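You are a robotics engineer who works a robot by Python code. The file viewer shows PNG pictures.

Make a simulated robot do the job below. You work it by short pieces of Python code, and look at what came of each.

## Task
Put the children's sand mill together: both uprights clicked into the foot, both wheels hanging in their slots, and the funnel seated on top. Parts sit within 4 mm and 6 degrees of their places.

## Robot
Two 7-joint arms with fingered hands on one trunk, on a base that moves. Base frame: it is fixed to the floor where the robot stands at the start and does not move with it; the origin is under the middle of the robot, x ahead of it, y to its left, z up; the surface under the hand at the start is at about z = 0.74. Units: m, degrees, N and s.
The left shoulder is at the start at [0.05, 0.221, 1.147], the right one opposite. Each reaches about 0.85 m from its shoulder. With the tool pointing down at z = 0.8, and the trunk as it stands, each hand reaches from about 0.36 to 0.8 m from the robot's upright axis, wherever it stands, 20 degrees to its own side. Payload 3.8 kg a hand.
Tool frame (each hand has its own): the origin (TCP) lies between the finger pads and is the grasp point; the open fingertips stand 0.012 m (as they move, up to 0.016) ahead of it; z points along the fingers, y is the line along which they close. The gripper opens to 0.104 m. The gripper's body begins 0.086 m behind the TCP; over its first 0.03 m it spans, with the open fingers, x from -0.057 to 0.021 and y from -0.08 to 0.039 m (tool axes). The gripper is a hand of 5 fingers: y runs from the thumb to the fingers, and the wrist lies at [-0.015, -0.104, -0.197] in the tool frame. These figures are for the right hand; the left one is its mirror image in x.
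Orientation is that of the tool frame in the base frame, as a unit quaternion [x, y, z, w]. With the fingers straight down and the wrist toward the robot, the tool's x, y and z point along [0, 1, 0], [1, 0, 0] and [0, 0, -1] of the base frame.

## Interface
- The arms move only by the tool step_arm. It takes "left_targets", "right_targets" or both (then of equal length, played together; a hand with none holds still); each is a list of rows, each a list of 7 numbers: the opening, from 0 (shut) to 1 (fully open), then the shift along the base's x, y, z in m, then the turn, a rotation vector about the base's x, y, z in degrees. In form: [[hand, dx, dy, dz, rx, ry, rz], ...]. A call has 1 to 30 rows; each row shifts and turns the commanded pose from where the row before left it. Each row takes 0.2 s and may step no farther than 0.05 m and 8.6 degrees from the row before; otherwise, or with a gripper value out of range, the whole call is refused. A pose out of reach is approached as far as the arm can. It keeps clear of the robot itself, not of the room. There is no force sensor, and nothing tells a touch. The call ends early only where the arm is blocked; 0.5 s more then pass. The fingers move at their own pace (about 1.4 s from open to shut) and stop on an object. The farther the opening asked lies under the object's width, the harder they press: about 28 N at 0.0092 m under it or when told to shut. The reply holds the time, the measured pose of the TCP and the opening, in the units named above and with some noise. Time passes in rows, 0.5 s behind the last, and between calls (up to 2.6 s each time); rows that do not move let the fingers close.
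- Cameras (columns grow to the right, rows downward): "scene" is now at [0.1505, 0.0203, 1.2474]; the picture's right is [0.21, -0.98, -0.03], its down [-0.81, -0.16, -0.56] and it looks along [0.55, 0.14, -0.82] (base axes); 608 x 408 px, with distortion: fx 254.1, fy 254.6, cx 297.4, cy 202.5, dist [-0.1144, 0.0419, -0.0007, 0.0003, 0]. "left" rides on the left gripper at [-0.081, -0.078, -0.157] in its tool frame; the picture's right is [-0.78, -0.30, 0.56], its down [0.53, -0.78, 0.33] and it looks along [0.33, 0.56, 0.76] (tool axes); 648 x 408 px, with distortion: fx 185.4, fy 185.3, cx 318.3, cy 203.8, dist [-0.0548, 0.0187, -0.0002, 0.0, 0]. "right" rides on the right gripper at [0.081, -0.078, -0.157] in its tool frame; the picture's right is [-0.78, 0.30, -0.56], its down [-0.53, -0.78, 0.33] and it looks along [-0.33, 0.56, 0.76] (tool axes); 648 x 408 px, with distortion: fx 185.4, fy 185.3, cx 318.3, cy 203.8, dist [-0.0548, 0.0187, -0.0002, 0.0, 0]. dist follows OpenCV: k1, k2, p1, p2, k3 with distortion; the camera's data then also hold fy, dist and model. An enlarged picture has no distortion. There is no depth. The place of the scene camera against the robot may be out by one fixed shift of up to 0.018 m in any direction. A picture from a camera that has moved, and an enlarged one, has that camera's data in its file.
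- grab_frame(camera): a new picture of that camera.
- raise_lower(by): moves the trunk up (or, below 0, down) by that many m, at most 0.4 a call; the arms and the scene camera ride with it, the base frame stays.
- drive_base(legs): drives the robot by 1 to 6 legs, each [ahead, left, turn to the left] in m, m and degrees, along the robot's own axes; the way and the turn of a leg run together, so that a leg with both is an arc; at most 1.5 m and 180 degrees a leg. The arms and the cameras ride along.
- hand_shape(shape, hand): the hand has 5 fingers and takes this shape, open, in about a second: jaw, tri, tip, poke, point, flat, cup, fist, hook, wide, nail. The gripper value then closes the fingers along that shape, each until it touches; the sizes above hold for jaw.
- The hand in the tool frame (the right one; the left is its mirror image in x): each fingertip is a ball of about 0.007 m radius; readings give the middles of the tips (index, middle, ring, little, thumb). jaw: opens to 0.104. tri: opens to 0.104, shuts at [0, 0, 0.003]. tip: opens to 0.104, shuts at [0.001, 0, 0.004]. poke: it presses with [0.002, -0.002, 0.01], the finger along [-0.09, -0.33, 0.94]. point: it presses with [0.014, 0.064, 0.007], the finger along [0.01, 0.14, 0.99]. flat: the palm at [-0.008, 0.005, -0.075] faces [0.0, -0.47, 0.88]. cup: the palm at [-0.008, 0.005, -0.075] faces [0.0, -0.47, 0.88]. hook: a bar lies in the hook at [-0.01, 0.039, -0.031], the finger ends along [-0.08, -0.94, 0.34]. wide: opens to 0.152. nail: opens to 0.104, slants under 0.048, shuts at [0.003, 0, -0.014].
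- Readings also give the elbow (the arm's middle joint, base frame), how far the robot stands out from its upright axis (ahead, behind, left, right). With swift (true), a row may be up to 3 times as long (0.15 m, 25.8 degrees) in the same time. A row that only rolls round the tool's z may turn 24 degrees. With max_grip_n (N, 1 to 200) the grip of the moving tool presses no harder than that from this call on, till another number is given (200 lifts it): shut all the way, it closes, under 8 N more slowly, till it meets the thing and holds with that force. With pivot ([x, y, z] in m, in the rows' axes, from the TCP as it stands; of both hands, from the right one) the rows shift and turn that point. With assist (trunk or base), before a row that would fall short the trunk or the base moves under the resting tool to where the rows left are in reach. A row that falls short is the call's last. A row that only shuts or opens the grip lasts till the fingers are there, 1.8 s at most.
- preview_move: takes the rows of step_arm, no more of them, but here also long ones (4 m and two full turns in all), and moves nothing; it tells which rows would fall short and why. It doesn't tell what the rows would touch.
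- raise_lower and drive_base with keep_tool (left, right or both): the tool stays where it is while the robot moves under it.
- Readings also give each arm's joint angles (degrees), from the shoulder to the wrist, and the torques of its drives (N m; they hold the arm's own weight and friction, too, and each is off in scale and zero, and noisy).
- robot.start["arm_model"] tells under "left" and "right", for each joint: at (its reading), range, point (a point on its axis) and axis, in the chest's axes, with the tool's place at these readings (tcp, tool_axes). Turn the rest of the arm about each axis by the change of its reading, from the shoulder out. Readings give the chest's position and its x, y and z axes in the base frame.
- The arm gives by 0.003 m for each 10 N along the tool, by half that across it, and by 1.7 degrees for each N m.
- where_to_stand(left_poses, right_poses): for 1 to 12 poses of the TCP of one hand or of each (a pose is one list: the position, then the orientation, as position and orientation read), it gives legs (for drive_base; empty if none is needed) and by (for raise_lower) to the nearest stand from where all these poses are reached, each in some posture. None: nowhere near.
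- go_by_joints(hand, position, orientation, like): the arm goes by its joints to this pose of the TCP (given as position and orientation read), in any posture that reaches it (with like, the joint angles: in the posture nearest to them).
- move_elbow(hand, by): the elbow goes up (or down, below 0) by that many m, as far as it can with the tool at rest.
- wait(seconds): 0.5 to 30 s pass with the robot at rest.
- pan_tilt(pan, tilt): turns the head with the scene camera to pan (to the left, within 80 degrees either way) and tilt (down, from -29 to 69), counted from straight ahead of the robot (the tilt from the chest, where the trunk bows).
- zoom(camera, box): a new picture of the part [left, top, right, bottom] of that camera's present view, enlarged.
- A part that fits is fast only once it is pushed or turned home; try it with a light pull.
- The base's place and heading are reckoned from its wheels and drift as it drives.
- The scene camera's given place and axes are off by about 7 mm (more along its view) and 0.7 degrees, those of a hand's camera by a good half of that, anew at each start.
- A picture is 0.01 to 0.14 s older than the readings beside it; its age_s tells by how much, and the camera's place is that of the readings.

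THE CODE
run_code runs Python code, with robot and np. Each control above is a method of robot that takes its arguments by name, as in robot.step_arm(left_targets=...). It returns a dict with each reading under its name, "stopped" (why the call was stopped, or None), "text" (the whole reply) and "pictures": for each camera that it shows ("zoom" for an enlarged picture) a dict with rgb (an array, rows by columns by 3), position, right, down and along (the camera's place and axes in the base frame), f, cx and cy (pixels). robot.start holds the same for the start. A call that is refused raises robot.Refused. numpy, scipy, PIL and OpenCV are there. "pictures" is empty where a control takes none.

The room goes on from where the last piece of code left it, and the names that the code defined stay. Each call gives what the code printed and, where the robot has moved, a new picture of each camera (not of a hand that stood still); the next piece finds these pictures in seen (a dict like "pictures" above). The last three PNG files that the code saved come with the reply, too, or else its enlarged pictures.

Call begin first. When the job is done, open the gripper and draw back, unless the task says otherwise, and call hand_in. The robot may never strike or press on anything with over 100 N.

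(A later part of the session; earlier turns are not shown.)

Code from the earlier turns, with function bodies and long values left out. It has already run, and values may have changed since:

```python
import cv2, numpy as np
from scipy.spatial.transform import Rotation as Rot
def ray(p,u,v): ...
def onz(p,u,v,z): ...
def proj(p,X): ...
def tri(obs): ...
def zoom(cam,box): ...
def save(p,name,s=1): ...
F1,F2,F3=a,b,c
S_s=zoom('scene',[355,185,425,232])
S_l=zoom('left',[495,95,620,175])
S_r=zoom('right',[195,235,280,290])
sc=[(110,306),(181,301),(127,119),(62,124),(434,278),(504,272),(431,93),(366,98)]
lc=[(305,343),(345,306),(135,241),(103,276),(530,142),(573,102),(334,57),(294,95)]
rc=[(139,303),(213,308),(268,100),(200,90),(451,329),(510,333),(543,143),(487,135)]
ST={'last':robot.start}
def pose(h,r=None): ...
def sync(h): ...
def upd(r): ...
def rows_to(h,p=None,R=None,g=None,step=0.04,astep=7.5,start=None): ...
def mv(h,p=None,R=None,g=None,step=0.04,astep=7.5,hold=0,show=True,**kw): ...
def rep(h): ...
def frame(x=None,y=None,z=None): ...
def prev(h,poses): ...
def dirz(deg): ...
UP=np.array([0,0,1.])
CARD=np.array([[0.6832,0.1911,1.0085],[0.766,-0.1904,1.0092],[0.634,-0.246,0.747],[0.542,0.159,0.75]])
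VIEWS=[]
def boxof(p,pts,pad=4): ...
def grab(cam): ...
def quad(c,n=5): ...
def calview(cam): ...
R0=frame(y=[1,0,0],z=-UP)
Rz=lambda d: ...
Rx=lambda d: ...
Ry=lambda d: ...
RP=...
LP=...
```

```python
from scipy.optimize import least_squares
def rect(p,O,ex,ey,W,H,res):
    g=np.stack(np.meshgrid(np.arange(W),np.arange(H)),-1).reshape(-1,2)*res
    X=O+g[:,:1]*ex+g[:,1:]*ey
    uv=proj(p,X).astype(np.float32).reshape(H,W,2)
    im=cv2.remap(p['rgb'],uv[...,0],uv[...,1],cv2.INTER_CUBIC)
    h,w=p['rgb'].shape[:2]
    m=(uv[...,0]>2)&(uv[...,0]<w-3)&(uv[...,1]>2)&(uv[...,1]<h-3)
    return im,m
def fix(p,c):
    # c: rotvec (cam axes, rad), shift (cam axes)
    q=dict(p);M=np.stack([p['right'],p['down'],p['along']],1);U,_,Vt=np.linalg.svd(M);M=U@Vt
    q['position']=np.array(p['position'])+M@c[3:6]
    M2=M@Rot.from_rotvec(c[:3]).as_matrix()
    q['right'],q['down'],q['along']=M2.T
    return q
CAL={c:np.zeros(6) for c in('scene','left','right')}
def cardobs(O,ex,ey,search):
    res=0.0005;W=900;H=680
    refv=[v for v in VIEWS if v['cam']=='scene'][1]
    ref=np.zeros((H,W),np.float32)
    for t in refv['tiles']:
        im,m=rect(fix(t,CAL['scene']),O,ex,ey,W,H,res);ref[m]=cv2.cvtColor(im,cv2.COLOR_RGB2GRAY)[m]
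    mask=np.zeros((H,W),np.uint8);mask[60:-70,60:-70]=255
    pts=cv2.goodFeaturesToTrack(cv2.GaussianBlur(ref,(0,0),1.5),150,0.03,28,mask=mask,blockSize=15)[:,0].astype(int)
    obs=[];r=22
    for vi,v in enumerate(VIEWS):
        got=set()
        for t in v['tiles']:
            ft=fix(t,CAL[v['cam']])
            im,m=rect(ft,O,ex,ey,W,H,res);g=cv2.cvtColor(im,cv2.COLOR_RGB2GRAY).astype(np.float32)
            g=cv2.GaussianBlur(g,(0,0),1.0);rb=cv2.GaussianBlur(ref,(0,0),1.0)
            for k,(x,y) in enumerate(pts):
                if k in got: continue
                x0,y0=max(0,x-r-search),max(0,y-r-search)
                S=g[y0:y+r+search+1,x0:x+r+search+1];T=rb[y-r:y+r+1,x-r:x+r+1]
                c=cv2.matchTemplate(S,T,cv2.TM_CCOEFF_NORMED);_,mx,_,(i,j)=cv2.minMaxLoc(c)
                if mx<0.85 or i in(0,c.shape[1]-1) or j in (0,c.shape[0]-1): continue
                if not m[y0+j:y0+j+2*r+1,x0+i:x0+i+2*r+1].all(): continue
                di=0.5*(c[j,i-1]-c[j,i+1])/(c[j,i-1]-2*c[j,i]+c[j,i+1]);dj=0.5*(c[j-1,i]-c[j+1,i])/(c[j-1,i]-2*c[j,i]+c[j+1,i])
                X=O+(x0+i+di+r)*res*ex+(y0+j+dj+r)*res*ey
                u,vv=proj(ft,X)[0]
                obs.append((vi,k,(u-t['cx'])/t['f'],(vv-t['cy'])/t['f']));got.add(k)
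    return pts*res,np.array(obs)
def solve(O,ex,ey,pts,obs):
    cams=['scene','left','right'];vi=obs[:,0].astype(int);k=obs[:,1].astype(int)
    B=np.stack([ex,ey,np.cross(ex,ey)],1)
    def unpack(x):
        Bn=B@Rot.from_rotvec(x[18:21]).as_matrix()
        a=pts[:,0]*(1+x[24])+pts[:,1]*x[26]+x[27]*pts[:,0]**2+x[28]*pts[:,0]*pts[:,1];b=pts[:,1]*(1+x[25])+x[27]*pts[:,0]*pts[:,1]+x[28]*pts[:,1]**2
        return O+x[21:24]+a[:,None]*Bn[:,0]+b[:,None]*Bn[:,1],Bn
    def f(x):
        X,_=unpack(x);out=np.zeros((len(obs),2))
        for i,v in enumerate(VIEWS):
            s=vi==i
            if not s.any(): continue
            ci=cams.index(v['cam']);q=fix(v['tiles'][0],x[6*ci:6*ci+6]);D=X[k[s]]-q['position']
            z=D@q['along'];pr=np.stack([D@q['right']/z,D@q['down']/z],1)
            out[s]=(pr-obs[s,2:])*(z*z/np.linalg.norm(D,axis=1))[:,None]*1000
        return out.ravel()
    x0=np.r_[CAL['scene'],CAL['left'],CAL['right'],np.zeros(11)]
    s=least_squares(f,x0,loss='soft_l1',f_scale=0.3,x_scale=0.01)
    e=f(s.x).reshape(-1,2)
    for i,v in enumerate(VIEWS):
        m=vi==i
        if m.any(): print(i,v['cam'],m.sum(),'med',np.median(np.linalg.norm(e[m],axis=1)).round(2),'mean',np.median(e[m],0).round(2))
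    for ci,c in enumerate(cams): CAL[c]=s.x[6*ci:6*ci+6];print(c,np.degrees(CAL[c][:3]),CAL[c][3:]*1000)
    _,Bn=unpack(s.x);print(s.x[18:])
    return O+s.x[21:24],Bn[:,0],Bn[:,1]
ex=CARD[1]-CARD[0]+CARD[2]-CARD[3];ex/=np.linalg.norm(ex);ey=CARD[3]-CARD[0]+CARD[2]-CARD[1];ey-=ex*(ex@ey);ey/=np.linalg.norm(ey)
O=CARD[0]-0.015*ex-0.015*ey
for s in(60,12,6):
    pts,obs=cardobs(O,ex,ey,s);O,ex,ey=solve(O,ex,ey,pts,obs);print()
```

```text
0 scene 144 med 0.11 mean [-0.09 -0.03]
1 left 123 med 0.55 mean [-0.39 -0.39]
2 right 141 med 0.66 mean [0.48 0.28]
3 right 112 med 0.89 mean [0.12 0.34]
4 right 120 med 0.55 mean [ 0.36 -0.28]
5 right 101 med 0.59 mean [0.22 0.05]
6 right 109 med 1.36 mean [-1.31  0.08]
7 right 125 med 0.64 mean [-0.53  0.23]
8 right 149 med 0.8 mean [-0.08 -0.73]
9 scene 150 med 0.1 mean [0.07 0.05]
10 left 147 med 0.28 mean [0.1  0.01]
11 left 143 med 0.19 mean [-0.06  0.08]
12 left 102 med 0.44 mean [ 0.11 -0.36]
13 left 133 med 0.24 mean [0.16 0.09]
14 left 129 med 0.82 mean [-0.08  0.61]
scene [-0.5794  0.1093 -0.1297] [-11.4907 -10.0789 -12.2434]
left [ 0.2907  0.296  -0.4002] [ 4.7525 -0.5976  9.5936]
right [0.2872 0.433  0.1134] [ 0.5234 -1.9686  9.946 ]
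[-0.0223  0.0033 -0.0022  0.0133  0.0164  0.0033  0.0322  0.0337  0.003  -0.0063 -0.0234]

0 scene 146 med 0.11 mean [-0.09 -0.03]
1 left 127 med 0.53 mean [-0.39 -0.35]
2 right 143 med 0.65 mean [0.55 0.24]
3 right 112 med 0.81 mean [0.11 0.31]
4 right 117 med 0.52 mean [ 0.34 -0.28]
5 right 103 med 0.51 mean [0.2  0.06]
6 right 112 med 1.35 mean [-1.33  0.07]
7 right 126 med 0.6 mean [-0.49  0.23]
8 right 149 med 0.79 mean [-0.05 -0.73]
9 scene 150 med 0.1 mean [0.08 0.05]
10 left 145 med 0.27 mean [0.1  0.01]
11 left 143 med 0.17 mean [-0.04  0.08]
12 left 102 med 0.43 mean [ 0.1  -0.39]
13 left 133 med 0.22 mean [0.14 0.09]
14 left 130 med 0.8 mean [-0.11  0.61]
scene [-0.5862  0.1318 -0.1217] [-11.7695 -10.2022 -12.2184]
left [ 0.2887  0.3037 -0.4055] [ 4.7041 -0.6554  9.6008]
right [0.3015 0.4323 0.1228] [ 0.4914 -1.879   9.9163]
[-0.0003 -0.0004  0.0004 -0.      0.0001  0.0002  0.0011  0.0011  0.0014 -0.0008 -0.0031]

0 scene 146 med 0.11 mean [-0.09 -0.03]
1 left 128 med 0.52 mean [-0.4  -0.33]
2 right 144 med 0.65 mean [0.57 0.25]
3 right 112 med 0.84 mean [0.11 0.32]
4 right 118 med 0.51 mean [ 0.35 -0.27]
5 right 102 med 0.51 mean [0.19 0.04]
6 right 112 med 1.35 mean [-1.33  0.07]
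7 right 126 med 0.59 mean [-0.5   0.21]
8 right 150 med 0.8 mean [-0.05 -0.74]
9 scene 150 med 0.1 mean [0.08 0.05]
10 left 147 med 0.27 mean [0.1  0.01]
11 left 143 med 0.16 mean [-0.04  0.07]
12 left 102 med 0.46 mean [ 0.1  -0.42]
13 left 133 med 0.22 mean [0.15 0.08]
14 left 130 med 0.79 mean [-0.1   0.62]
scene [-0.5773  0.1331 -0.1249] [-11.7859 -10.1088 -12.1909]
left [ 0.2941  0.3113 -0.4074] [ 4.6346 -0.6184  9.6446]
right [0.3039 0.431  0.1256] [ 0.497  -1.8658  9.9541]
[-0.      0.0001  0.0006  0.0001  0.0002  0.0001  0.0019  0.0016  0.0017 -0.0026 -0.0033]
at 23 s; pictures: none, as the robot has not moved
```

```python
def solve2(O,ex,ey,pts,obs,usef=True,usek=False,armoff=False,verbose=True):
    cams=['scene','left','right'];vi=obs[:,0].astype(int);k=obs[:,1].astype(int)
    B=np.stack([ex,ey,np.cross(ex,ey)],1)
    def unpack(x):
        Bn=B@Rot.from_rotvec(x[18:21]).as_matrix()
        a=pts[:,0]*(1+x[24])+pts[:,1]*x[26]+x[27]*pts[:,0]**2+x[28]*pts[:,0]*pts[:,1];b=pts[:,1]*(1+x[25])+x[27]*pts[:,0]*pts[:,1]+x[28]*pts[:,1]**2
        return O+x[21:24]+a[:,None]*Bn[:,0]+b[:,None]*Bn[:,1],Bn
    def f(x):
        X,_=unpack(x);out=np.zeros((len(obs),2))
        for i,v in enumerate(VIEWS):
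            s=vi==i
            if not s.any(): continue
            ci=cams.index(v['cam']);q=fix(v['tiles'][0],x[6*ci:6*ci+6]);D=X[k[s]]-q['position']
            if armoff and ci==1: D=D-x[35:38]
            z=D@q['along'];pr=np.stack([D@q['right']/z,D@q['down']/z],1)
            if usef: pr=pr*(1+x[29+ci])
            if usek: pr=pr*(1+x[32+ci]*(pr**2).sum(1,keepdims=True))
            out[s]=(pr-obs[s,2:])*(z*z/np.linalg.norm(D,axis=1))[:,None]*1000
        return np.r_[out.ravel(),x[29:]*1.0]
    x0=np.r_[CAL['scene'],CAL['left'],CAL['right'],np.zeros(20)]
    s=least_squares(f,x0,loss='soft_l1',f_scale=0.3,x_scale=0.01)
    e=f(s.x)[:-9].reshape(-1,2)
    print('cost',s.cost,[float(np.median(np.linalg.norm(e[vi==i],axis=1)).round(2)) for i in range(len(VIEWS))])
    for ci,c in enumerate(cams): print(c,np.degrees(s.x[6*ci:6*ci+3]),s.x[6*ci+3:6*ci+6]*1000)
    print(s.x[18:]);return s.x
x1=solve2(O,ex,ey,pts,obs,False);x2=solve2(O,ex,ey,pts,obs,True);x3=solve2(O,ex,ey,pts,obs,True,True);x4=solve2(O,ex,ey,pts,obs,True,False,True)
# per-view free pose against the fitted card
for v in VIEWS:
    if v['cam']!='scene':
        p,R=pose(v['cam'],v['st']);t=v['tiles'][0]
        print(v['cam'],R.inv().apply(t['position']-p),R.inv().apply(t['along']),R.inv().apply(t['right']))
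```

```text
cost 220.16439992984658 [0.11, 0.52, 0.65, 0.84, 0.51, 0.51, 1.35, 0.59, 0.8, 0.1, 0.27, 0.16, 0.46, 0.22, 0.79]
scene [-0.5773  0.1331 -0.1249] [-11.7859 -10.1088 -12.1909]
left [ 0.2941  0.3113 -0.4074] [ 4.6346 -0.6184  9.6446]
right [0.3039 0.431  0.1256] [ 0.497  -1.8658  9.9541]
[-0.      0.      0.      0.      0.      0.      0.0019  0.0016  0.0017 -0.0026 -0.0033  0.      0.      0.      0.      0.      0.      0.      0.
  0.    ]
cost 210.249354103817 [0.11, 0.52, 0.74, 1.09, 0.55, 0.5, 1.1, 0.59, 0.61, 0.1, 0.27, 0.18, 0.42, 0.23, 0.81]
scene [-0.6364  0.0992 -0.1399] [-11.3065 -10.5746 -12.9368]
left [ 0.2842  0.3035 -0.4122] [ 4.7651 -0.6466  9.825 ]
right [0.2065 0.6017 0.167 ] [-0.7411 -2.4182 13.1508]
[-0.0003  0.0007 -0.0001  0.0002 -0.0001 -0.0001  0.0019  0.0019  0.0012 -0.0036 -0.0017  0.0006 -0.0009 -0.0102  0.      0.      0.      0.      0.
  0.    ]
cost 197.8816723354852 [0.11, 0.49, 0.59, 0.91, 0.45, 0.48, 1.19, 0.48, 0.66, 0.1, 0.27, 0.18, 0.41, 0.21, 0.78]
scene [-0.6089  0.1441 -0.1546] [-11.7791 -10.1549 -13.3313]
left [ 0.3122  0.3251 -0.4203] [ 4.6076 -0.4117  9.4586]
right [0.024  0.7563 0.1676] [-1.8101 -3.8547 17.1136]
[ 0.0006  0.0007 -0.0001  0.     -0.     -0.0001  0.0021  0.001   0.0014 -0.0047  0.002   0.0006 -0.     -0.0176  0.0021  0.0006 -0.0097  0.      0.
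  0.    ]
cost 190.42297166164968 [0.1, 0.5, 0.63, 0.88, 0.42, 0.5, 1.19, 0.73, 0.58, 0.09, 0.19, 0.21, 0.24, 0.4, 0.6]
scene [-0.4853 -0.0827 -0.2249] [-10.1542  -8.1172 -13.4412]
left [ 0.2806  0.1813 -0.4794] [ 5.9861 -0.7276  8.095 ]
right [0.1453 0.4967 0.1601] [-0.3896 -3.0005 12.5782]
[-0.0009  0.0007  0.0003  0.0002  0.0011  0.0003  0.0066  0.006   0.0012 -0.0087 -0.0039 -0.0016  0.0022 -0.0094 -0.      0.      0.     -0.0012  0.0015
  0.0008]
left [-0.0822 -0.0765 -0.1569] [0.3328 0.5539 0.7631] [-0.777  -0.2975  0.5547]
right [ 0.0819 -0.0802 -0.1578] [-0.3317  0.5584  0.7604] [-0.7773  0.295  -0.5557]
right [ 0.0831 -0.0796 -0.1587] [-0.3352  0.5547  0.7614] [-0.7762  0.2955 -0.5569]
right [ 0.0814 -0.0768 -0.1586] [-0.3344  0.5525  0.7635] [-0.7762  0.298  -0.5556]
right [ 0.0822 -0.0776 -0.1564] [-0.3348  0.5546  0.7617] [-0.7762  0.296  -0.5567]
right [ 0.0827 -0.0764 -0.1586] [-0.333  0.554  0.763] [-0.7768  0.2976 -0.5551]
right [ 0.0828 -0.0772 -0.1599] [-0.3368  0.554   0.7613] [-0.7756  0.2953 -0.558 ]
right [ 0.0815 -0.0766 -0.1568] [-0.3343  0.5558  0.7611] [-0.7763  0.2955 -0.5568]
left [-0.0801 -0.0767 -0.1585] [0.3316 0.5538 0.7637] [-0.7791 -0.2958  0.5528]
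left [-0.0811 -0.0771 -0.1566] [0.3344 0.5532 0.763 ] [-0.7761 -0.2976  0.5559]
left [-0.0803 -0.0772 -0.1569] [0.3363 0.5553 0.7606] [-0.7767 -0.2932  0.5574]
left [-0.0806 -0.0765 -0.1565] [0.3353 0.5546 0.7616] [-0.7762 -0.2957  0.5569]
left [-0.0822 -0.0759 -0.1562] [0.333  0.5576 0.7604] [-0.7766 -0.2952  0.5565]
at 23 s; pictures: none, as the robot has not moved
```

```python
def G(cam): return fix(grab(cam),CAL[cam])
def Zm(cam,box): return fix(zoom(cam,box),CAL[cam])
def Zat(cam,X,half,full=None):
    # zoom around a 3D point, half = half width in m
    p=full or G(cam);X=np.array(X,float);o=p['position'];d=(X-o)/np.linalg.norm(X-o)
    a=np.cross(p['down'],d);a/=np.linalg.norm(a);b=np.cross(d,a)
    uv=proj(p,[X+half*a,X-half*a,X+0.63*half*b,X-0.63*half*b]);H,W=p['rgb'].shape[:2]
    l,t=np.maximum(uv.min(0),0);r,bb=np.minimum(uv.max(0),[W,H])
    return Zm(cam,[l,t,r,bb])
fs,fl,fr=[fix(p,CAL[c]) for p,c in((S_s,'scene'),(S_l,'left'),(S_r,'right'))]
SK=[]
for s,l,r in zip(sc,lc,rc):
    X,e=tri([(fs,*s),(fl,*l),(fr,*r)]);print(X,e);SK.append(X)
SK=np.array(SK);print(SK[:4].mean(0),SK[4:].mean(0))
f1,f2,f3=[fix(p,CAL[c]) for p,c in((F1,'scene'),(F2,'left'),(F3,'right'))]
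print(tri([(f1,481,122),(f2,327,18),(f3,497,208)]))
print(tri([(f1,351,75),(f2,204,58),(f3,394,121)]))
mv('left',[0.45,0.45,0.95],Rz(10)*R0,hold=2)
LA=Zat('left',[0.5,0.49,0.755],0.14);LB=Zat('left',[0.61,0.33,0.755],0.14);LF=Zat('left',[0.5,0.29,0.78],0.1)
```

```text
[ 0.4458 -0.0502  0.7803] [0.0004, 0.0007, 0.0007]
[ 0.452  -0.0682  0.7774] [0.0007, 0.0011, 0.0005]
[ 0.5084 -0.0512  0.777 ] [0.0006, 0.0006, 0.0002]
[ 0.5015 -0.0335  0.7801] [0.0002, 0.0006, 0.0005]
[ 0.4707 -0.1321  0.7803] [0.0001, 0.0008, 0.0007]
[ 0.4769 -0.1503  0.7778] [0.0008, 0.0012, 0.0005]
[ 0.5326 -0.1333  0.7781] [0.0005, 0.001, 0.0005]
[ 0.5264 -0.1151  0.78  ] [0.0002, 0.0007, 0.0006]
[ 0.4769 -0.0508  0.7787] [ 0.5016 -0.1327  0.779 ]
(array([0.6026, 0.2357, 0.75  ]), [0.0016, 0.0027, 0.002])
(array([0.62  , 0.3065, 0.7522]), [0.0008, 0.0006, 0.0005])
left p [0.4503 0.451  0.9538] err mm [0.3 1.  3.8] rot err [-0.22 -0.26  0.07] w 0.1037 q [49.4, 106.5, -48.0, 118.3, 77.4, -47.0, 36.0] t 25.1
at 25 s; pictures: scene, left, 086_zoom.png, 088_zoom.png, 090_zoom.png
```

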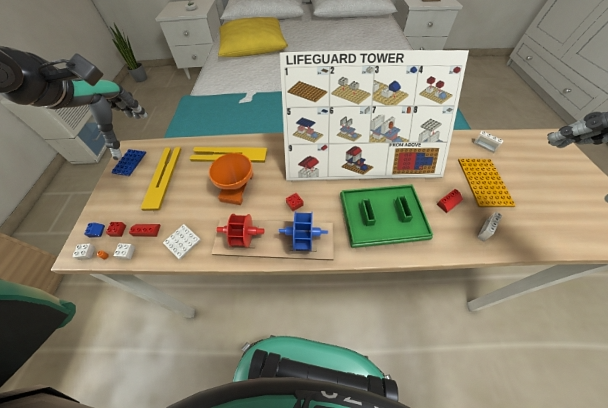

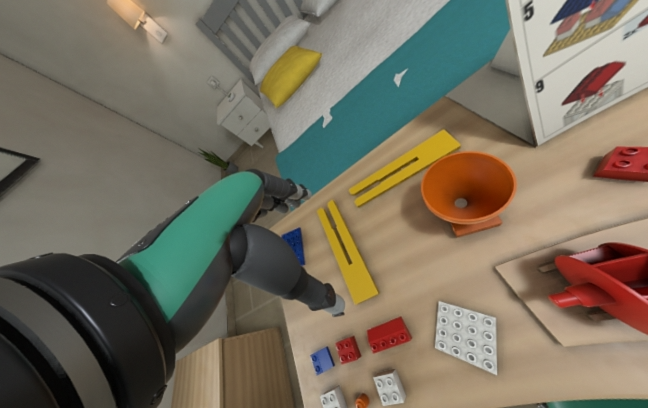

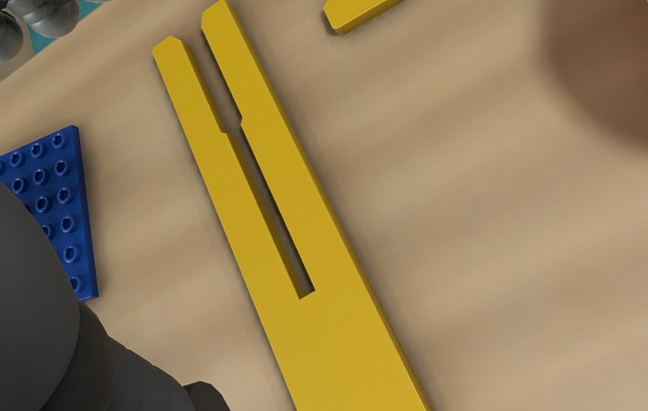

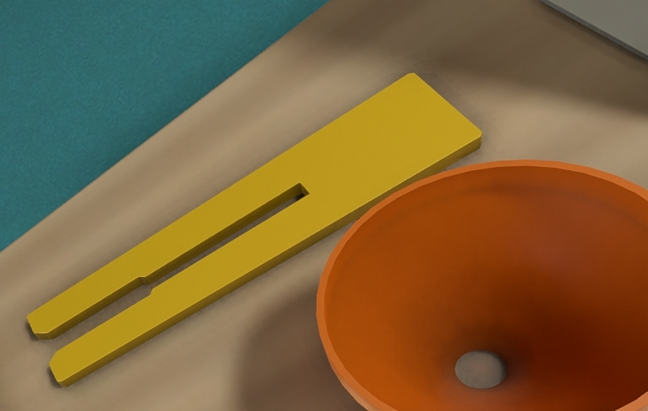

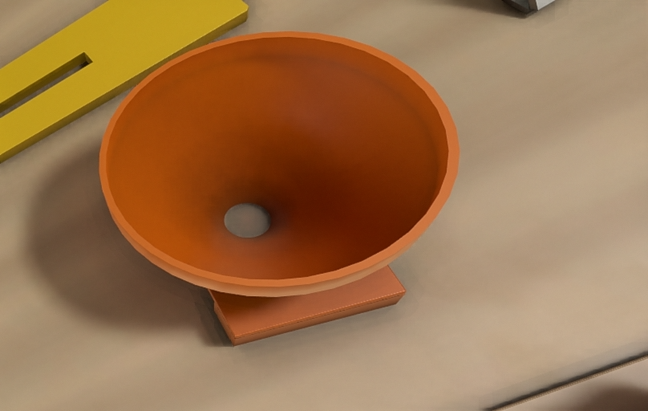

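```python
LA=Zat('left',[0.49,0.48,0.755],0.17)
SA=Zm('scene',[130,140,205,215]);SB=Zm('scene',[186,135,274,175])
save(LA,'a.png',1.5);save(SA,'b.png',1.5);save(SB,'c.png',1.5)
```

```text
at 25 s; pictures: a.png, b.png, c.png
```

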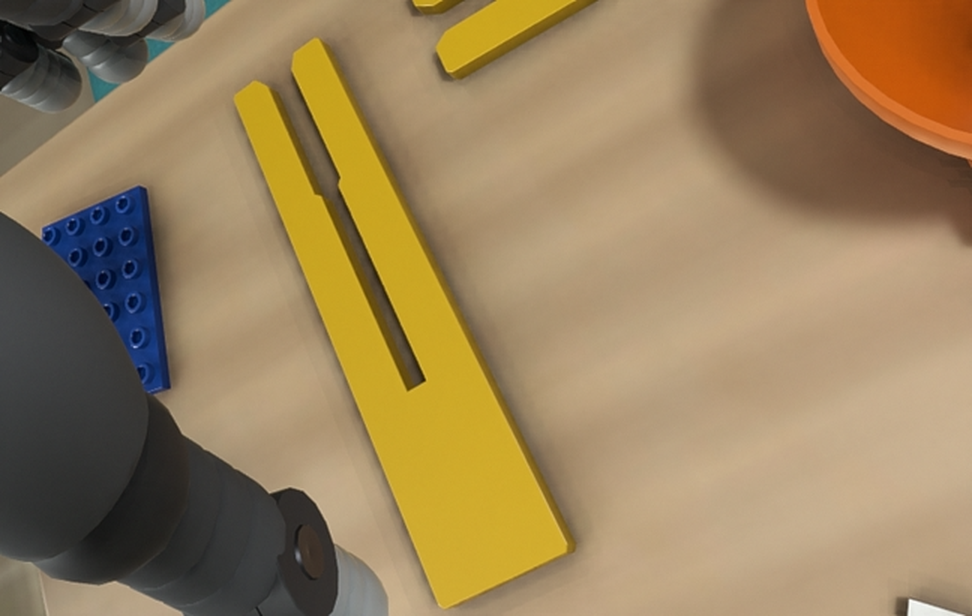

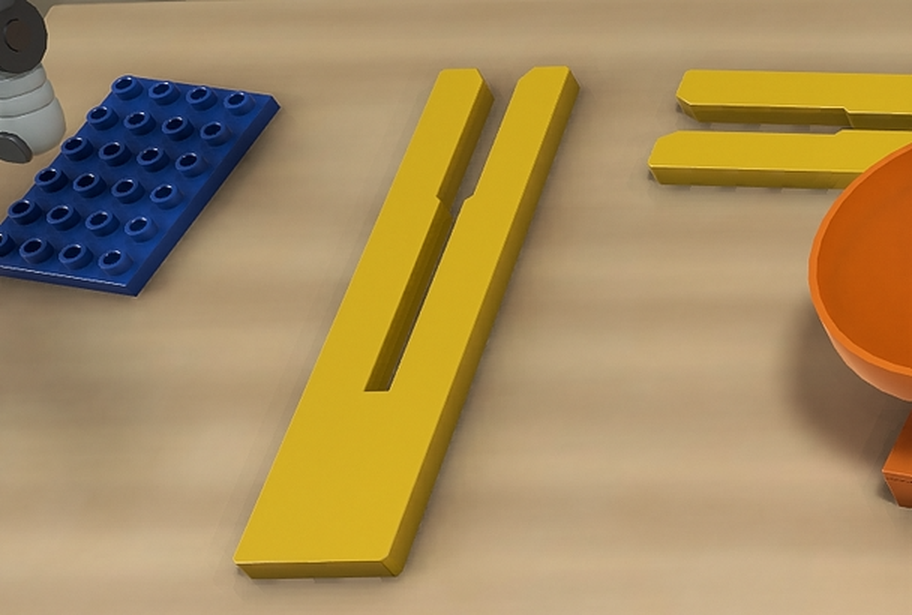

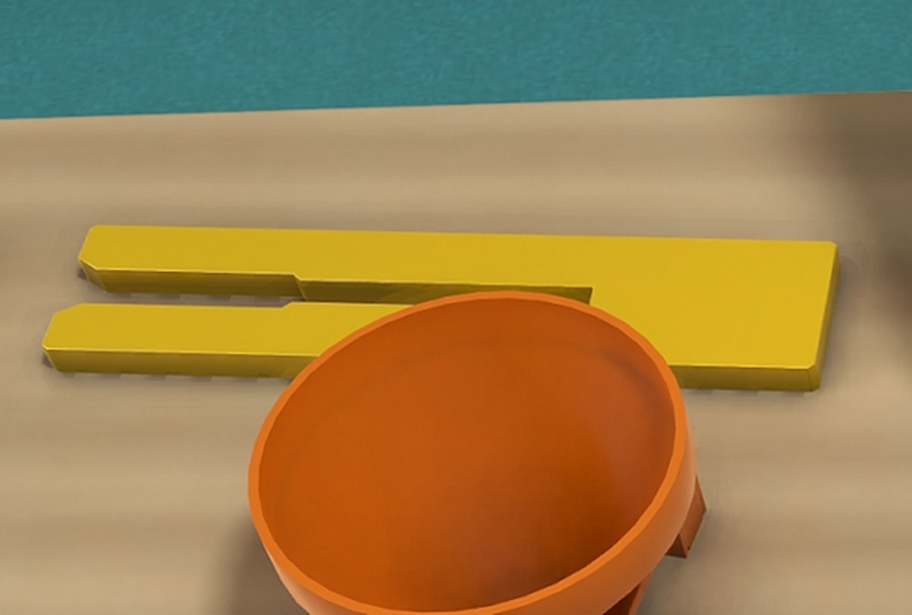

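```python
k=lambda u,v,s=1.5:((u+0.5)/s-0.5,(v+0.5)/s-0.5)
print('A')
for n,a,b in [('botL',(440,609),(232,562)),('botR',(573,548),(388,561)),('slotL',(408,391),(364,392)),('slotR',(426,381),(389,390)),('stepL',(315,194),(437,197)),('stepR',(339,178),(473,194)),('topL',(233,97),(441,69)),('topR',(318,36),(570,66))]:
    print(n,tri([(LA,*k(*a)),(SA,*k(*b))]),onz(LA,*k(*a),0.751),onz(SA,*k(*b),0.751))
print('B')
for n,a,b in [('botN',(482,134),(817,367)),('botF',(412,71),(837,241)),('slotF',(301,183),(592,288)),('topF',(26,317),(92,225)),('topN',(61,383),(42,349)),('stepF',(140,277),(293,275))]:
    print(n,tri([(LB,*a),(SB,*k(*b))]),onz(LB,*a,0.751),onz(SB,*k(*b),0.751))
# thickness from the near faces
def height(p,top,bot,z):
    X=onz(p,*top,z);zs=np.linspace(z-0.06,z,601);uv=proj(p,np.c_[np.full(601,X[0]),np.full(601,X[1]),zs]);return z-zs[np.argmin(np.abs(uv[:,1]-bot[1]))]
print(height(SB,k(750,366),k(745,389),0.751),height(SA,k(310,562),k(310,578),0.751))
```

```text
A
botL (array([0.3897, 0.5113, 0.7457]), [0.0013, 0.0013]) [0.3888 0.51   0.751 ] [0.3879 0.5052 0.751 ]
botR (array([0.4   , 0.4619, 0.7454]), [0.0009, 0.0009]) [0.3992 0.4609 0.751 ] [0.3978 0.4566 0.751 ]
slotL (array([0.4601, 0.506 , 0.7445]), [0.0011, 0.0011]) [0.4581 0.504  0.751 ] [0.457  0.4992 0.751 ]
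slotR (array([0.462 , 0.4977, 0.745 ]), [0.0014, 0.0014]) [0.4598 0.4963 0.751 ] [0.4594 0.4914 0.751 ]
stepL (array([0.5483, 0.5293, 0.7412]), [0.0011, 0.0011]) [0.5431 0.5252 0.751 ] [0.5417 0.5195 0.751 ]
stepR (array([0.5511, 0.5163, 0.742 ]), [0.0014, 0.0014]) [0.5459 0.513  0.751 ] [0.5455 0.5073 0.751 ]
topL (array([0.6093, 0.5617, 0.7408]), [0.0012, 0.0012]) [0.6021 0.5563 0.751 ] [0.6015 0.5509 0.751 ]
topR (array([0.6201, 0.5127, 0.7409]), [0.0008, 0.0008]) [0.6128 0.5086 0.751 ] [0.6119 0.5033 0.751 ]
B
botN (array([0.6087, 0.2377, 0.7442]), [0.0003, 0.0003]) [0.6042 0.2401 0.751 ] [0.6031 0.2349 0.751 ]
botF (array([0.6565, 0.2451, 0.7459]), [0.0002, 0.0002]) [0.6529 0.2466 0.751 ] [0.6513 0.243  0.751 ]
slotF (array([0.6253, 0.3092, 0.7456]), [0.0002, 0.0002]) [0.6215 0.31   0.751 ] [0.6205 0.3063 0.751 ]
topF (array([0.6257, 0.4669, 0.7413]), [0.0011, 0.0011]) [0.6183 0.4643 0.751 ] [0.6181 0.4588 0.751 ]
topN (array([0.574 , 0.4568, 0.7444]), [0.0009, 0.0009]) [0.5697 0.4553 0.751 ] [0.5695 0.4512 0.751 ]
stepF (array([0.6158, 0.3979, 0.7436]), [0.0005, 0.0005]) [0.6107 0.3971 0.751 ] [0.6097 0.3926 0.751 ]
0.009199999999999986 0.009499999999999953
at 25 s; pictures: none, as the robot has not moved
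```

```python
AM=robot.start['arm_model']
def fk(h,q,st=None,pts=False):
    st=st or ST['last'];m=AM[h];R=np.eye(3);t=np.zeros(3);P=[]
    for i in range(7):
        a=np.array(m['axis'][i]);a/=np.linalg.norm(a);c=np.array(m['point'][i]);P.append(R@c+t)
        Ri=Rot.from_rotvec(a*np.radians(q[i]-m['at'][i])).as_matrix()
        t=t+R@(c-Ri@c);R=R@Ri
    C=np.array(st['chest axes']).T;c0=np.array(st['chest position'])
    p=C@(R@np.array(m['tcp'])+t)+c0;Rt=Rot.from_matrix(C@R@np.array(m['tool_axes']).T)
    return (p,Rt,np.array(P)@C.T+c0) if pts else (p,Rt)
L=[(v['cam'],v['st'],v['full']) for v in VIEWS if v['cam']!='scene']+[('left',ST['last'],grab('left'))]
for h,st,t in L:
    p,R=pose(h,st);pf,Rf=fk(h,st[h+'_joint angles'],st)
    print(h,'tcp-fk',np.round((p-pf)*1000,1),np.round((R*Rf.inv()).as_rotvec(degrees=True),2),'cam in tcp',np.round(R.inv().apply(t['position']-p)*1000,1),'cam in fk',np.round(Rf.inv().apply(t['position']-pf)*1000,1),Rf.inv().apply(t['along']),st['robot x, y, heading'])
```

```text
left tcp-fk [-0.   1.1 -1.3] [ 0.14 -0.09 -0.01] cam in tcp [ -82.2  -76.5 -156.9] cam in fk [ -81.5  -76.8 -155.3] [0.3346 0.5551 0.7615] [0.001, -0.0023, 0.0]
right tcp-fk [ 0.8  0.3 -0.8] [-0.07 -0.02  0.  ] cam in tcp [  81.9  -80.2 -157.8] cam in fk [  82.4  -79.4 -156.9] [-0.3327  0.5586  0.7598] [0.001, -0.0023, 0.0]
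right tcp-fk [ 0.3  0.4 -1.4] [0.09 0.13 0.14] cam in tcp [  83.1  -79.6 -158.7] cam in fk [  82.5  -79.2 -157.6] [-0.3318  0.5552  0.7626] [0.001, -0.0023, 0.0]
right tcp-fk [-0.6  2.5 -1.4] [ 0.14 -0.03 -0.09] cam in tcp [  81.4  -76.8 -158.6] cam in fk [  81.7  -77.1 -155.7] [-0.3328  0.5539  0.7631] [0.001, -0.0023, 0.0]
right tcp-fk [-0.1 -0.1 -0.6] [-0.04  0.02 -0.06] cam in tcp [  82.2  -77.6 -156.4] cam in fk [  81.7  -77.8 -156.3] [-0.3356  0.5552  0.761 ] [0.001, -0.0023, 0.0]
right tcp-fk [ 0.1 -1.2 -1.4] [-0.09 -0.1  -0.05] cam in tcp [  82.7  -76.4 -158.6] cam in fk [  81.5  -77.4 -157.8] [-0.3344  0.5551  0.7616] [0.001, -0.0023, 0.0]
right tcp-fk [ 0.8 -1.2 -0.7] [ 0.12 -0.16  0.02] cam in tcp [  82.8  -77.2 -159.9] cam in fk [  81.2  -76.7 -159.1] [-0.3348  0.5561  0.7606] [0.001, -0.0023, 0.0]
right tcp-fk [-0.9  0.3  0.4] [-0.01 -0.05  0.06] cam in tcp [  81.5  -76.6 -156.8] cam in fk [  82.2  -77.5 -156.8] [-0.3339  0.5563  0.7609] [0.001, -0.0023, 0.0]
left tcp-fk [ 0.7 -0.5 -0.7] [ 0.15 -0.09 -0.12] cam in tcp [ -80.1  -76.7 -158.5] cam in fk [ -80.3  -75.9 -157.6] [0.3327 0.5542 0.7629] [0.001, -0.0023, 0.0]
left tcp-fk [0.1 0.7 0.1] [ 0.   -0.21  0.12] cam in tcp [ -81.1  -77.1 -156.6] cam in fk [ -80.6  -77.8 -156.8] [0.3338 0.5567 0.7607] [0.001, -0.0023, 0.0]
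left tcp-fk [-0.3 -0.1 -0.1] [-0.01 -0.14 -0.05] cam in tcp [ -80.3  -77.2 -156.9] cam in fk [ -80.   -77.6 -156.9] [0.3349 0.5556 0.7611] [0.001, -0.0023, 0.0]
left tcp-fk [-1.3  0.7  0.3] [-0.14 -0.03 -0.01] cam in tcp [ -80.6  -76.5 -156.5] cam in fk [ -79.9  -77.7 -157.6] [0.3337 0.5551 0.7619] [0.001, -0.0023, 0.0]
left tcp-fk [ 0.5  0.3 -0.7] [ 0.06 -0.03  0.01] cam in tcp [ -82.2  -75.9 -156.2] cam in fk [ -82.2  -75.4 -155.4] [0.3339 0.5582 0.7596] [0.001, -0.0023, 0.0]
left tcp-fk [ 1.6  1.1 -1.3] [-0.05  0.01 -0.06] cam in tcp [ -82.9  -78.4 -157.1] cam in fk [ -81.9  -76.6 -155.9] [0.3345 0.5548 0.7618] [0.001, -0.0023, 0.0]
at 25 s; pictures: none, as the robot has not moved
```

```python
for g in(0.75,0.6,0.48,0.4):
    r=mv('left',g=g,hold=1,show=False);print(g,r['left_gripper_width'],r['left_fingertips'])
r=mv('left',g=0.75,show=False)
HS=16.8
SL=np.array([0.4769,-0.0508,0.779]);SR=np.array([0.5016,-0.1327,0.779])
RA=frame(y=dirz(102.6),z=-UP);RI=frame(x=-UP,y=dirz(HS))
print(RA.as_matrix(),RI.as_matrix())
pA=np.array([0.394,0.485,0.755])+0.15*dirz(12.6)
_=prev('left',[(pA+[0,0,0.12],RA),(pA,RA),(pA+[0,0,0.25],RA),([0.48,0.3,1.0],Rz(HS)*R0),([0.46,0.2,1.0],RI),(SR+[0,0,0.2],RI),(SR+[0,0,0.11],RI),(SL+[0,0,0.11],RI)])
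```

```text
0.75 0.0749 [[-0.0058, 0.0451, 0.0038], [0.0113, 0.0461, 0.0045], [0.0276, 0.0474, 0.0005], [0.043, 0.0483, -0.0135], [0.0004, -0.0439, 0.0026]]
0.6 0.0611 [[-0.006, 0.0378, 0.0035], [0.0104, 0.0387, 0.004], [0.027, 0.0393, 0.0002], [0.0414, 0.0409, -0.0136], [-0.0001, -0.0378, 0.0029]]
0.48 0.0483 [[-0.0065, 0.0314, 0.0042], [0.0105, 0.0318, 0.004], [0.0271, 0.0329, 0.0006], [0.0422, 0.0351, -0.0122], [-0.0005, -0.031, 0.0029]]
0.4 0.0418 [[-0.0063, 0.0278, 0.0046], [0.0107, 0.0276, 0.004], [0.027, 0.0277, 0.0004], [0.0421, 0.0291, -0.0112], [0.0, -0.0281, 0.0029]]
[[-0.9759 -0.2181 -0.    ]
 [-0.2181  0.9759  0.    ]
 [ 0.      0.     -1.    ]] [[-0.      0.9573  0.289 ]
 [ 0.      0.289  -0.9573]
 [-1.     -0.     -0.    ]]
left hand would fall short: row 5, 6, 7, 8 (row 5: joint 3, 5 at its end (1 is at the shoulder); short by 0.012 m and 11.0 degrees; another posture of the arm reaches the last pose; with assist the robot looks for a place from which the rows are in reach)
left fingertips at the last pose, as now bent (base frame): [[0.522, -0.042, 0.896], [0.522, -0.042, 0.879], [0.521, -0.038, 0.863], [0.516, -0.026, 0.848], [0.433, -0.068, 0.89]]
at 30 s; pictures: scene, left
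```

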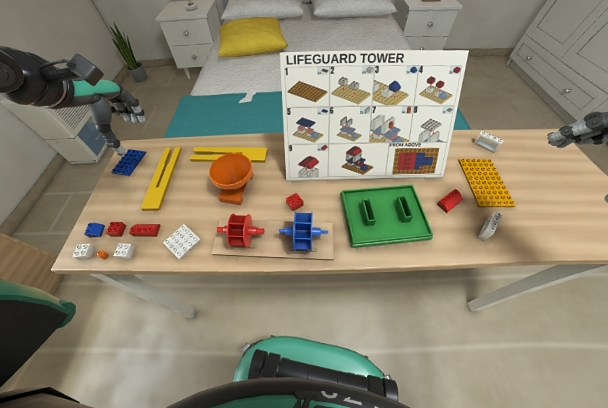

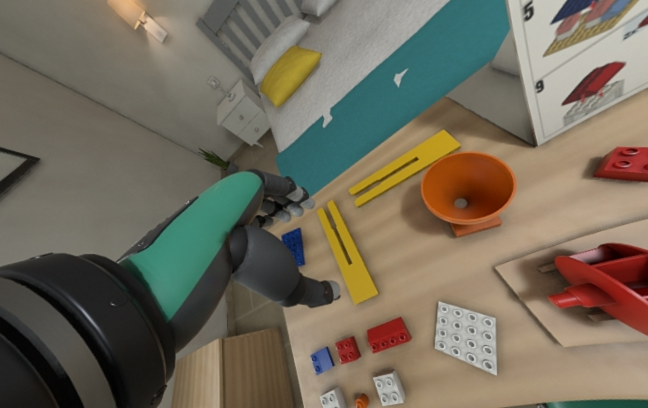

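```python
base=[(pA+[0,0,0.12],RA),(pA,RA),(pA+[0,0,0.2],RA)]
end=[(SR+[0,0,0.2],RI),(SR+[0,0,0.11],RI),(SL+[0,0,0.11],RI)]
for mid in ([([0.48,0.25,1.0],RI)],[([0.5,0.2,1.0],Rz(HS)*R0),([0.48,0.05,1.02],RI)],[([0.5,0.3,1.0],Rz(-20)*R0),([0.48,0.15,1.02],Rz(-30)*RI),([0.48,0.1,1.02],RI)],[([0.48,0.1,1.02],Rz(HS)*Rx(-45)*R0),([0.48,0.0,1.02],RI)]):
    _=prev('left',base+mid+end);print()
```

```text
every row is in reach
left fingertips at the last pose, as now bent (base frame): [[0.522, -0.042, 0.896], [0.522, -0.042, 0.879], [0.521, -0.038, 0.863], [0.516, -0.026, 0.848], [0.433, -0.068, 0.89]]

every row is in reach
left fingertips at the last pose, as now bent (base frame): [[0.522, -0.042, 0.896], [0.522, -0.042, 0.879], [0.521, -0.038, 0.863], [0.516, -0.026, 0.848], [0.433, -0.068, 0.89]]

every row is in reach
left fingertips at the last pose, as now bent (base frame): [[0.522, -0.042, 0.896], [0.522, -0.042, 0.879], [0.521, -0.038, 0.863], [0.516, -0.026, 0.848], [0.433, -0.068, 0.89]]

every row is in reach
left fingertips at the last pose, as now bent (base frame): [[0.522, -0.042, 0.896], [0.522, -0.042, 0.879], [0.521, -0.038, 0.863], [0.516, -0.026, 0.848], [0.433, -0.068, 0.89]]
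at 30 s; pictures: scene
```

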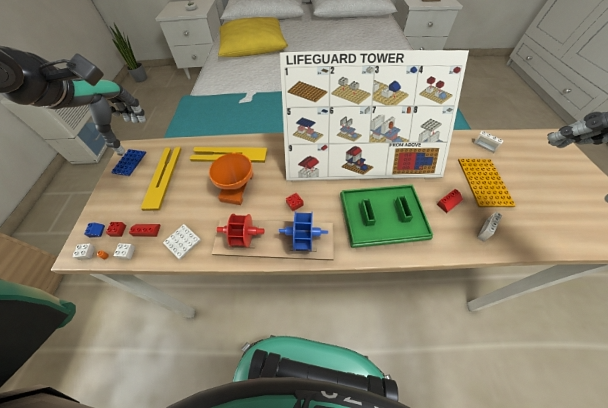

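```python
mv('left',pA+[0,0,0.16],Rz(55)*R0)
mv('left',pA+[0,0,0.09],RA,hold=2)
LA2=Zat('left',[0.5,0.51,0.75],0.16);LB2=Zat('left',[0.61,0.35,0.75],0.13)
save(LA2,'a.png',1.5);save(LB2,'b.png',1.5)
```

```text
left p [0.5378 0.5184 0.9136] err mm [-2.6  0.7 -1.4] rot err [ 0.01 -0.36 -0.02] w 0.0765 q [52.7, 72.3, -41.2, 92.4, 43.0, -81.6, 70.0] t 32.3
left p [0.5421 0.5168 0.846 ] err mm [ 1.7 -0.9  1. ] rot err [-0.08 -0.35 -0.08] w 0.0765 q [59.3, 50.7, -45.0, 69.2, 28.1, -104.8, 105.2] t 34.4
at 34 s; pictures: scene, left, a.png, b.png
```

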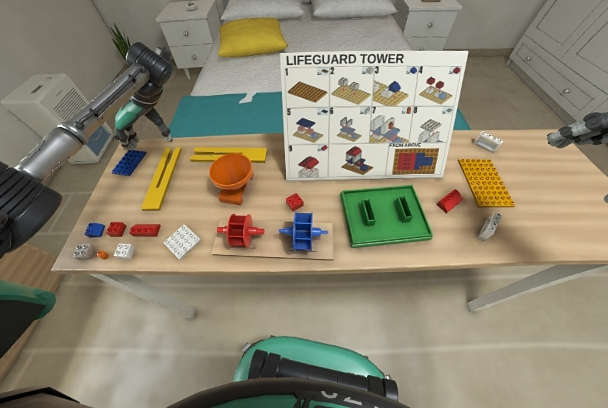

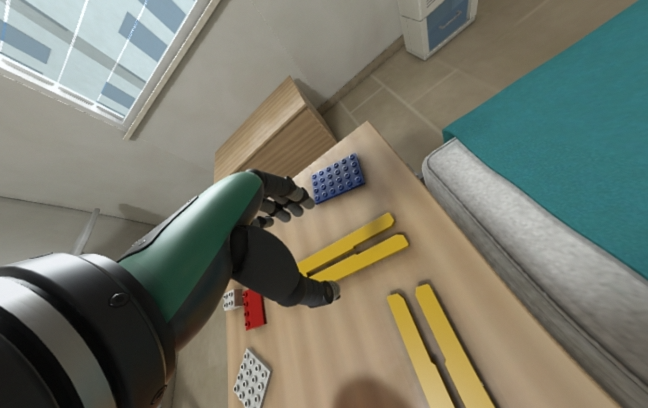

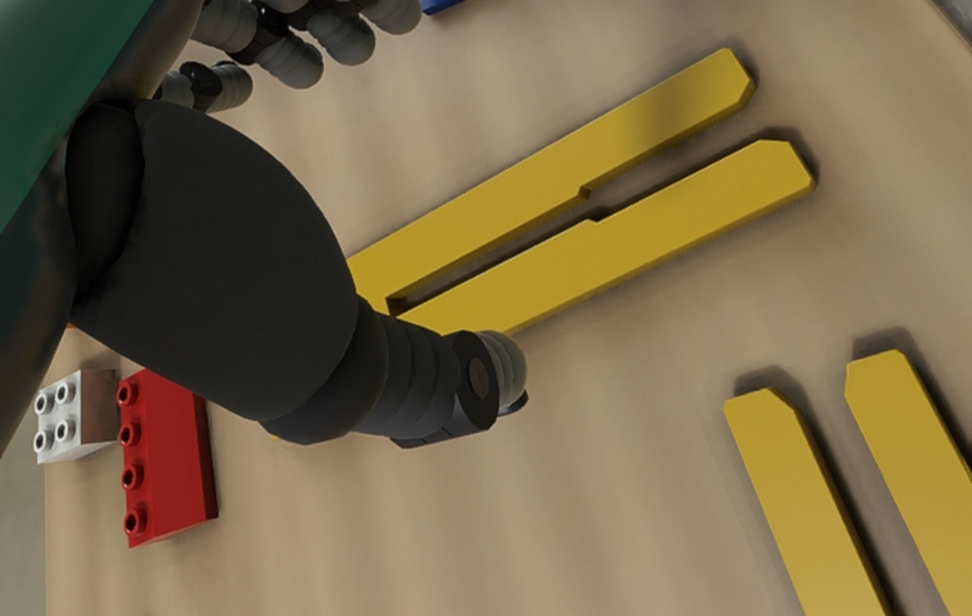

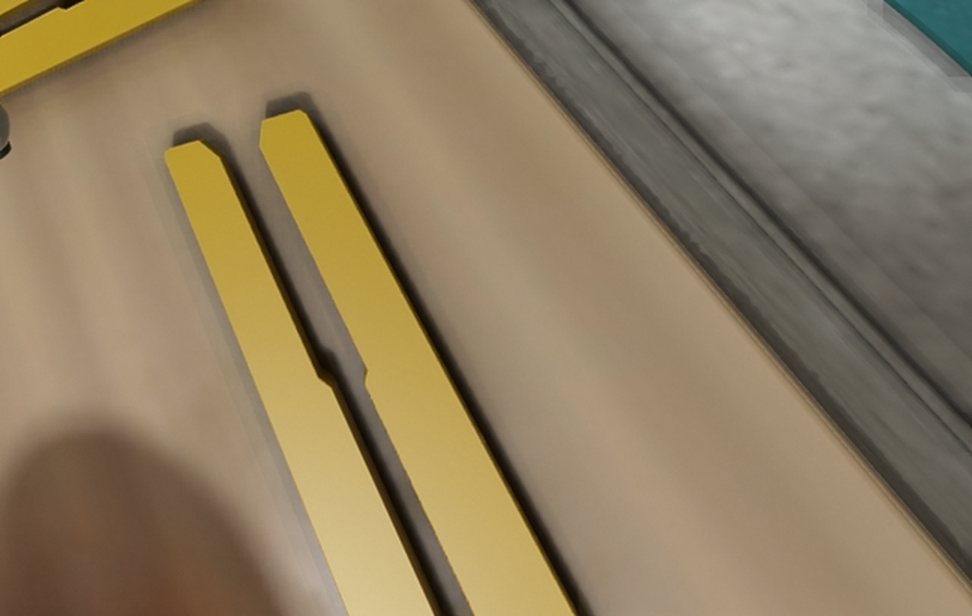

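```python
for n,a,b,c in [('slotL',(408,391),(364,392),(386,297)),('stepL',(315,194),(437,197),(582,185)),('stepR',(339,178),(473,194),(598,222)),('topL',(233,97),(441,69),(729,47)),('topR',(318,36),(570,66),(812,184))]:
    print(n,tri([(LA,*k(*a)),(SA,*k(*b)),(LA2,*k(*c))]),tri([(LA,*k(*a)),(LA2,*k(*c))]),tri([(SA,*k(*b)),(LA2,*k(*c))]))
for n,a,b,c in [('topF',(26,317),(92,225),(304,110)),('topN',(61,383),(42,349),(164,152)),('stepF',(140,277),(293,275),(367,370))]:
    print(n,tri([(LB,*a),(SB,*k(*b)),(LB2,*k(*c))]),tri([(LB,*a),(LB2,*k(*c))]),tri([(SB,*k(*b)),(LB2,*k(*c))]))
def ortho(p,c,hd,z,L=0.26,Wd=0.08,res=0.00025):
    e=dirz(hd);n=dirz(hd-90);O=np.array([c[0],c[1],z])-0.02*e-Wd/2*n
    return rect(p,O,e,n,int(L/res),int(Wd/res),res)[0]
save(np.vstack([ortho(p,(0.393,0.484),12.4,0.749) for p in(LA,SA,LA2)]),'a.png')
```

```text
slotL (array([0.4597, 0.5064, 0.7453]), [0.0005, 0.0019, 0.0017]) (array([0.459 , 0.5071, 0.7455]), [0.0008, 0.0008]) (array([0.46  , 0.5063, 0.7455]), [0.0018, 0.0018])
stepL (array([0.5459, 0.5278, 0.7449]), [0.0004, 0.0022, 0.0019]) (array([0.5453, 0.5285, 0.7458]), [0.0007, 0.0007]) (array([0.546 , 0.5276, 0.745 ]), [0.002, 0.002])
stepR (array([0.5488, 0.5147, 0.7456]), [0.0009, 0.0023, 0.0015]) (array([0.548 , 0.5156, 0.7461]), [0.0003, 0.0003]) (array([0.549 , 0.5142, 0.7458]), [0.0019, 0.0019])
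topL (array([0.6057, 0.5588, 0.7456]), [0.0007, 0.0022, 0.0015]) (array([0.605 , 0.5594, 0.7462]), [0.0004, 0.0004]) (array([0.6058, 0.5583, 0.7458]), [0.0018, 0.0018])
topR (array([0.6158, 0.5103, 0.7459]), [0.0004, 0.0022, 0.0019]) (array([0.6149, 0.5108, 0.7475]), [0.0007, 0.0007]) (array([0.6158, 0.5101, 0.7458]), [0.0021, 0.0021])
topF (array([0.6223, 0.4653, 0.7451]), [0.0008, 0.002, 0.0013]) (array([0.6214, 0.466 , 0.746 ]), [0.0002, 0.0002]) (array([0.6223, 0.4649, 0.7453]), [0.0016, 0.0016])
topN (array([0.5734, 0.4575, 0.7447]), [0.0005, 0.0018, 0.0019]) (array([0.5727, 0.4581, 0.7445]), [0.001, 0.001]) (array([0.5736, 0.4577, 0.745 ]), [0.0018, 0.0018])
stepF (array([0.6139, 0.3978, 0.7453]), [0.0003, 0.0015, 0.0017]) (array([0.6132, 0.3984, 0.7462]), [0.0008, 0.0008]) (array([0.6138, 0.3977, 0.7451]), [0.0016, 0.0016])
at 34 s; pictures: a.png
```

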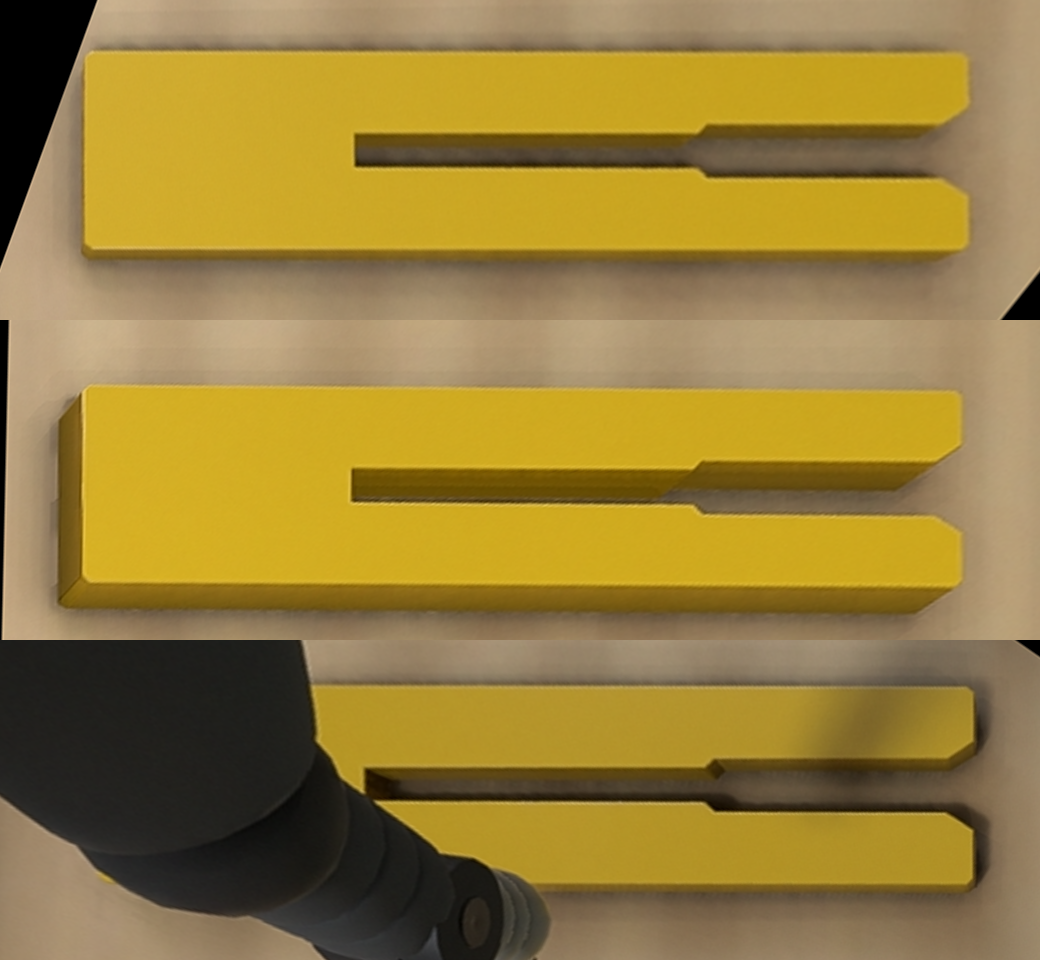

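```python
mv('right',[0.42,-0.1,0.95],Rz(14)*Rx(30)*R0,hold=2)
WS=Zm('scene',[210,200,335,262]);WR=Zat('right',[0.39,0.14,0.78],0.13)
save(WS,'a.png',1.5);save(WR,'b.png',1.5)
```

```text
right p [ 0.4175 -0.0968  0.949 ] err mm [-2.5  3.2 -1. ] rot err [-0.07 -0.29  0.22] w 0.1035 q [40.5, 66.9, -36.4, 134.8, 67.2, -56.4, 54.0] t 36.3
at 36 s; pictures: scene, right, a.png, b.png
```

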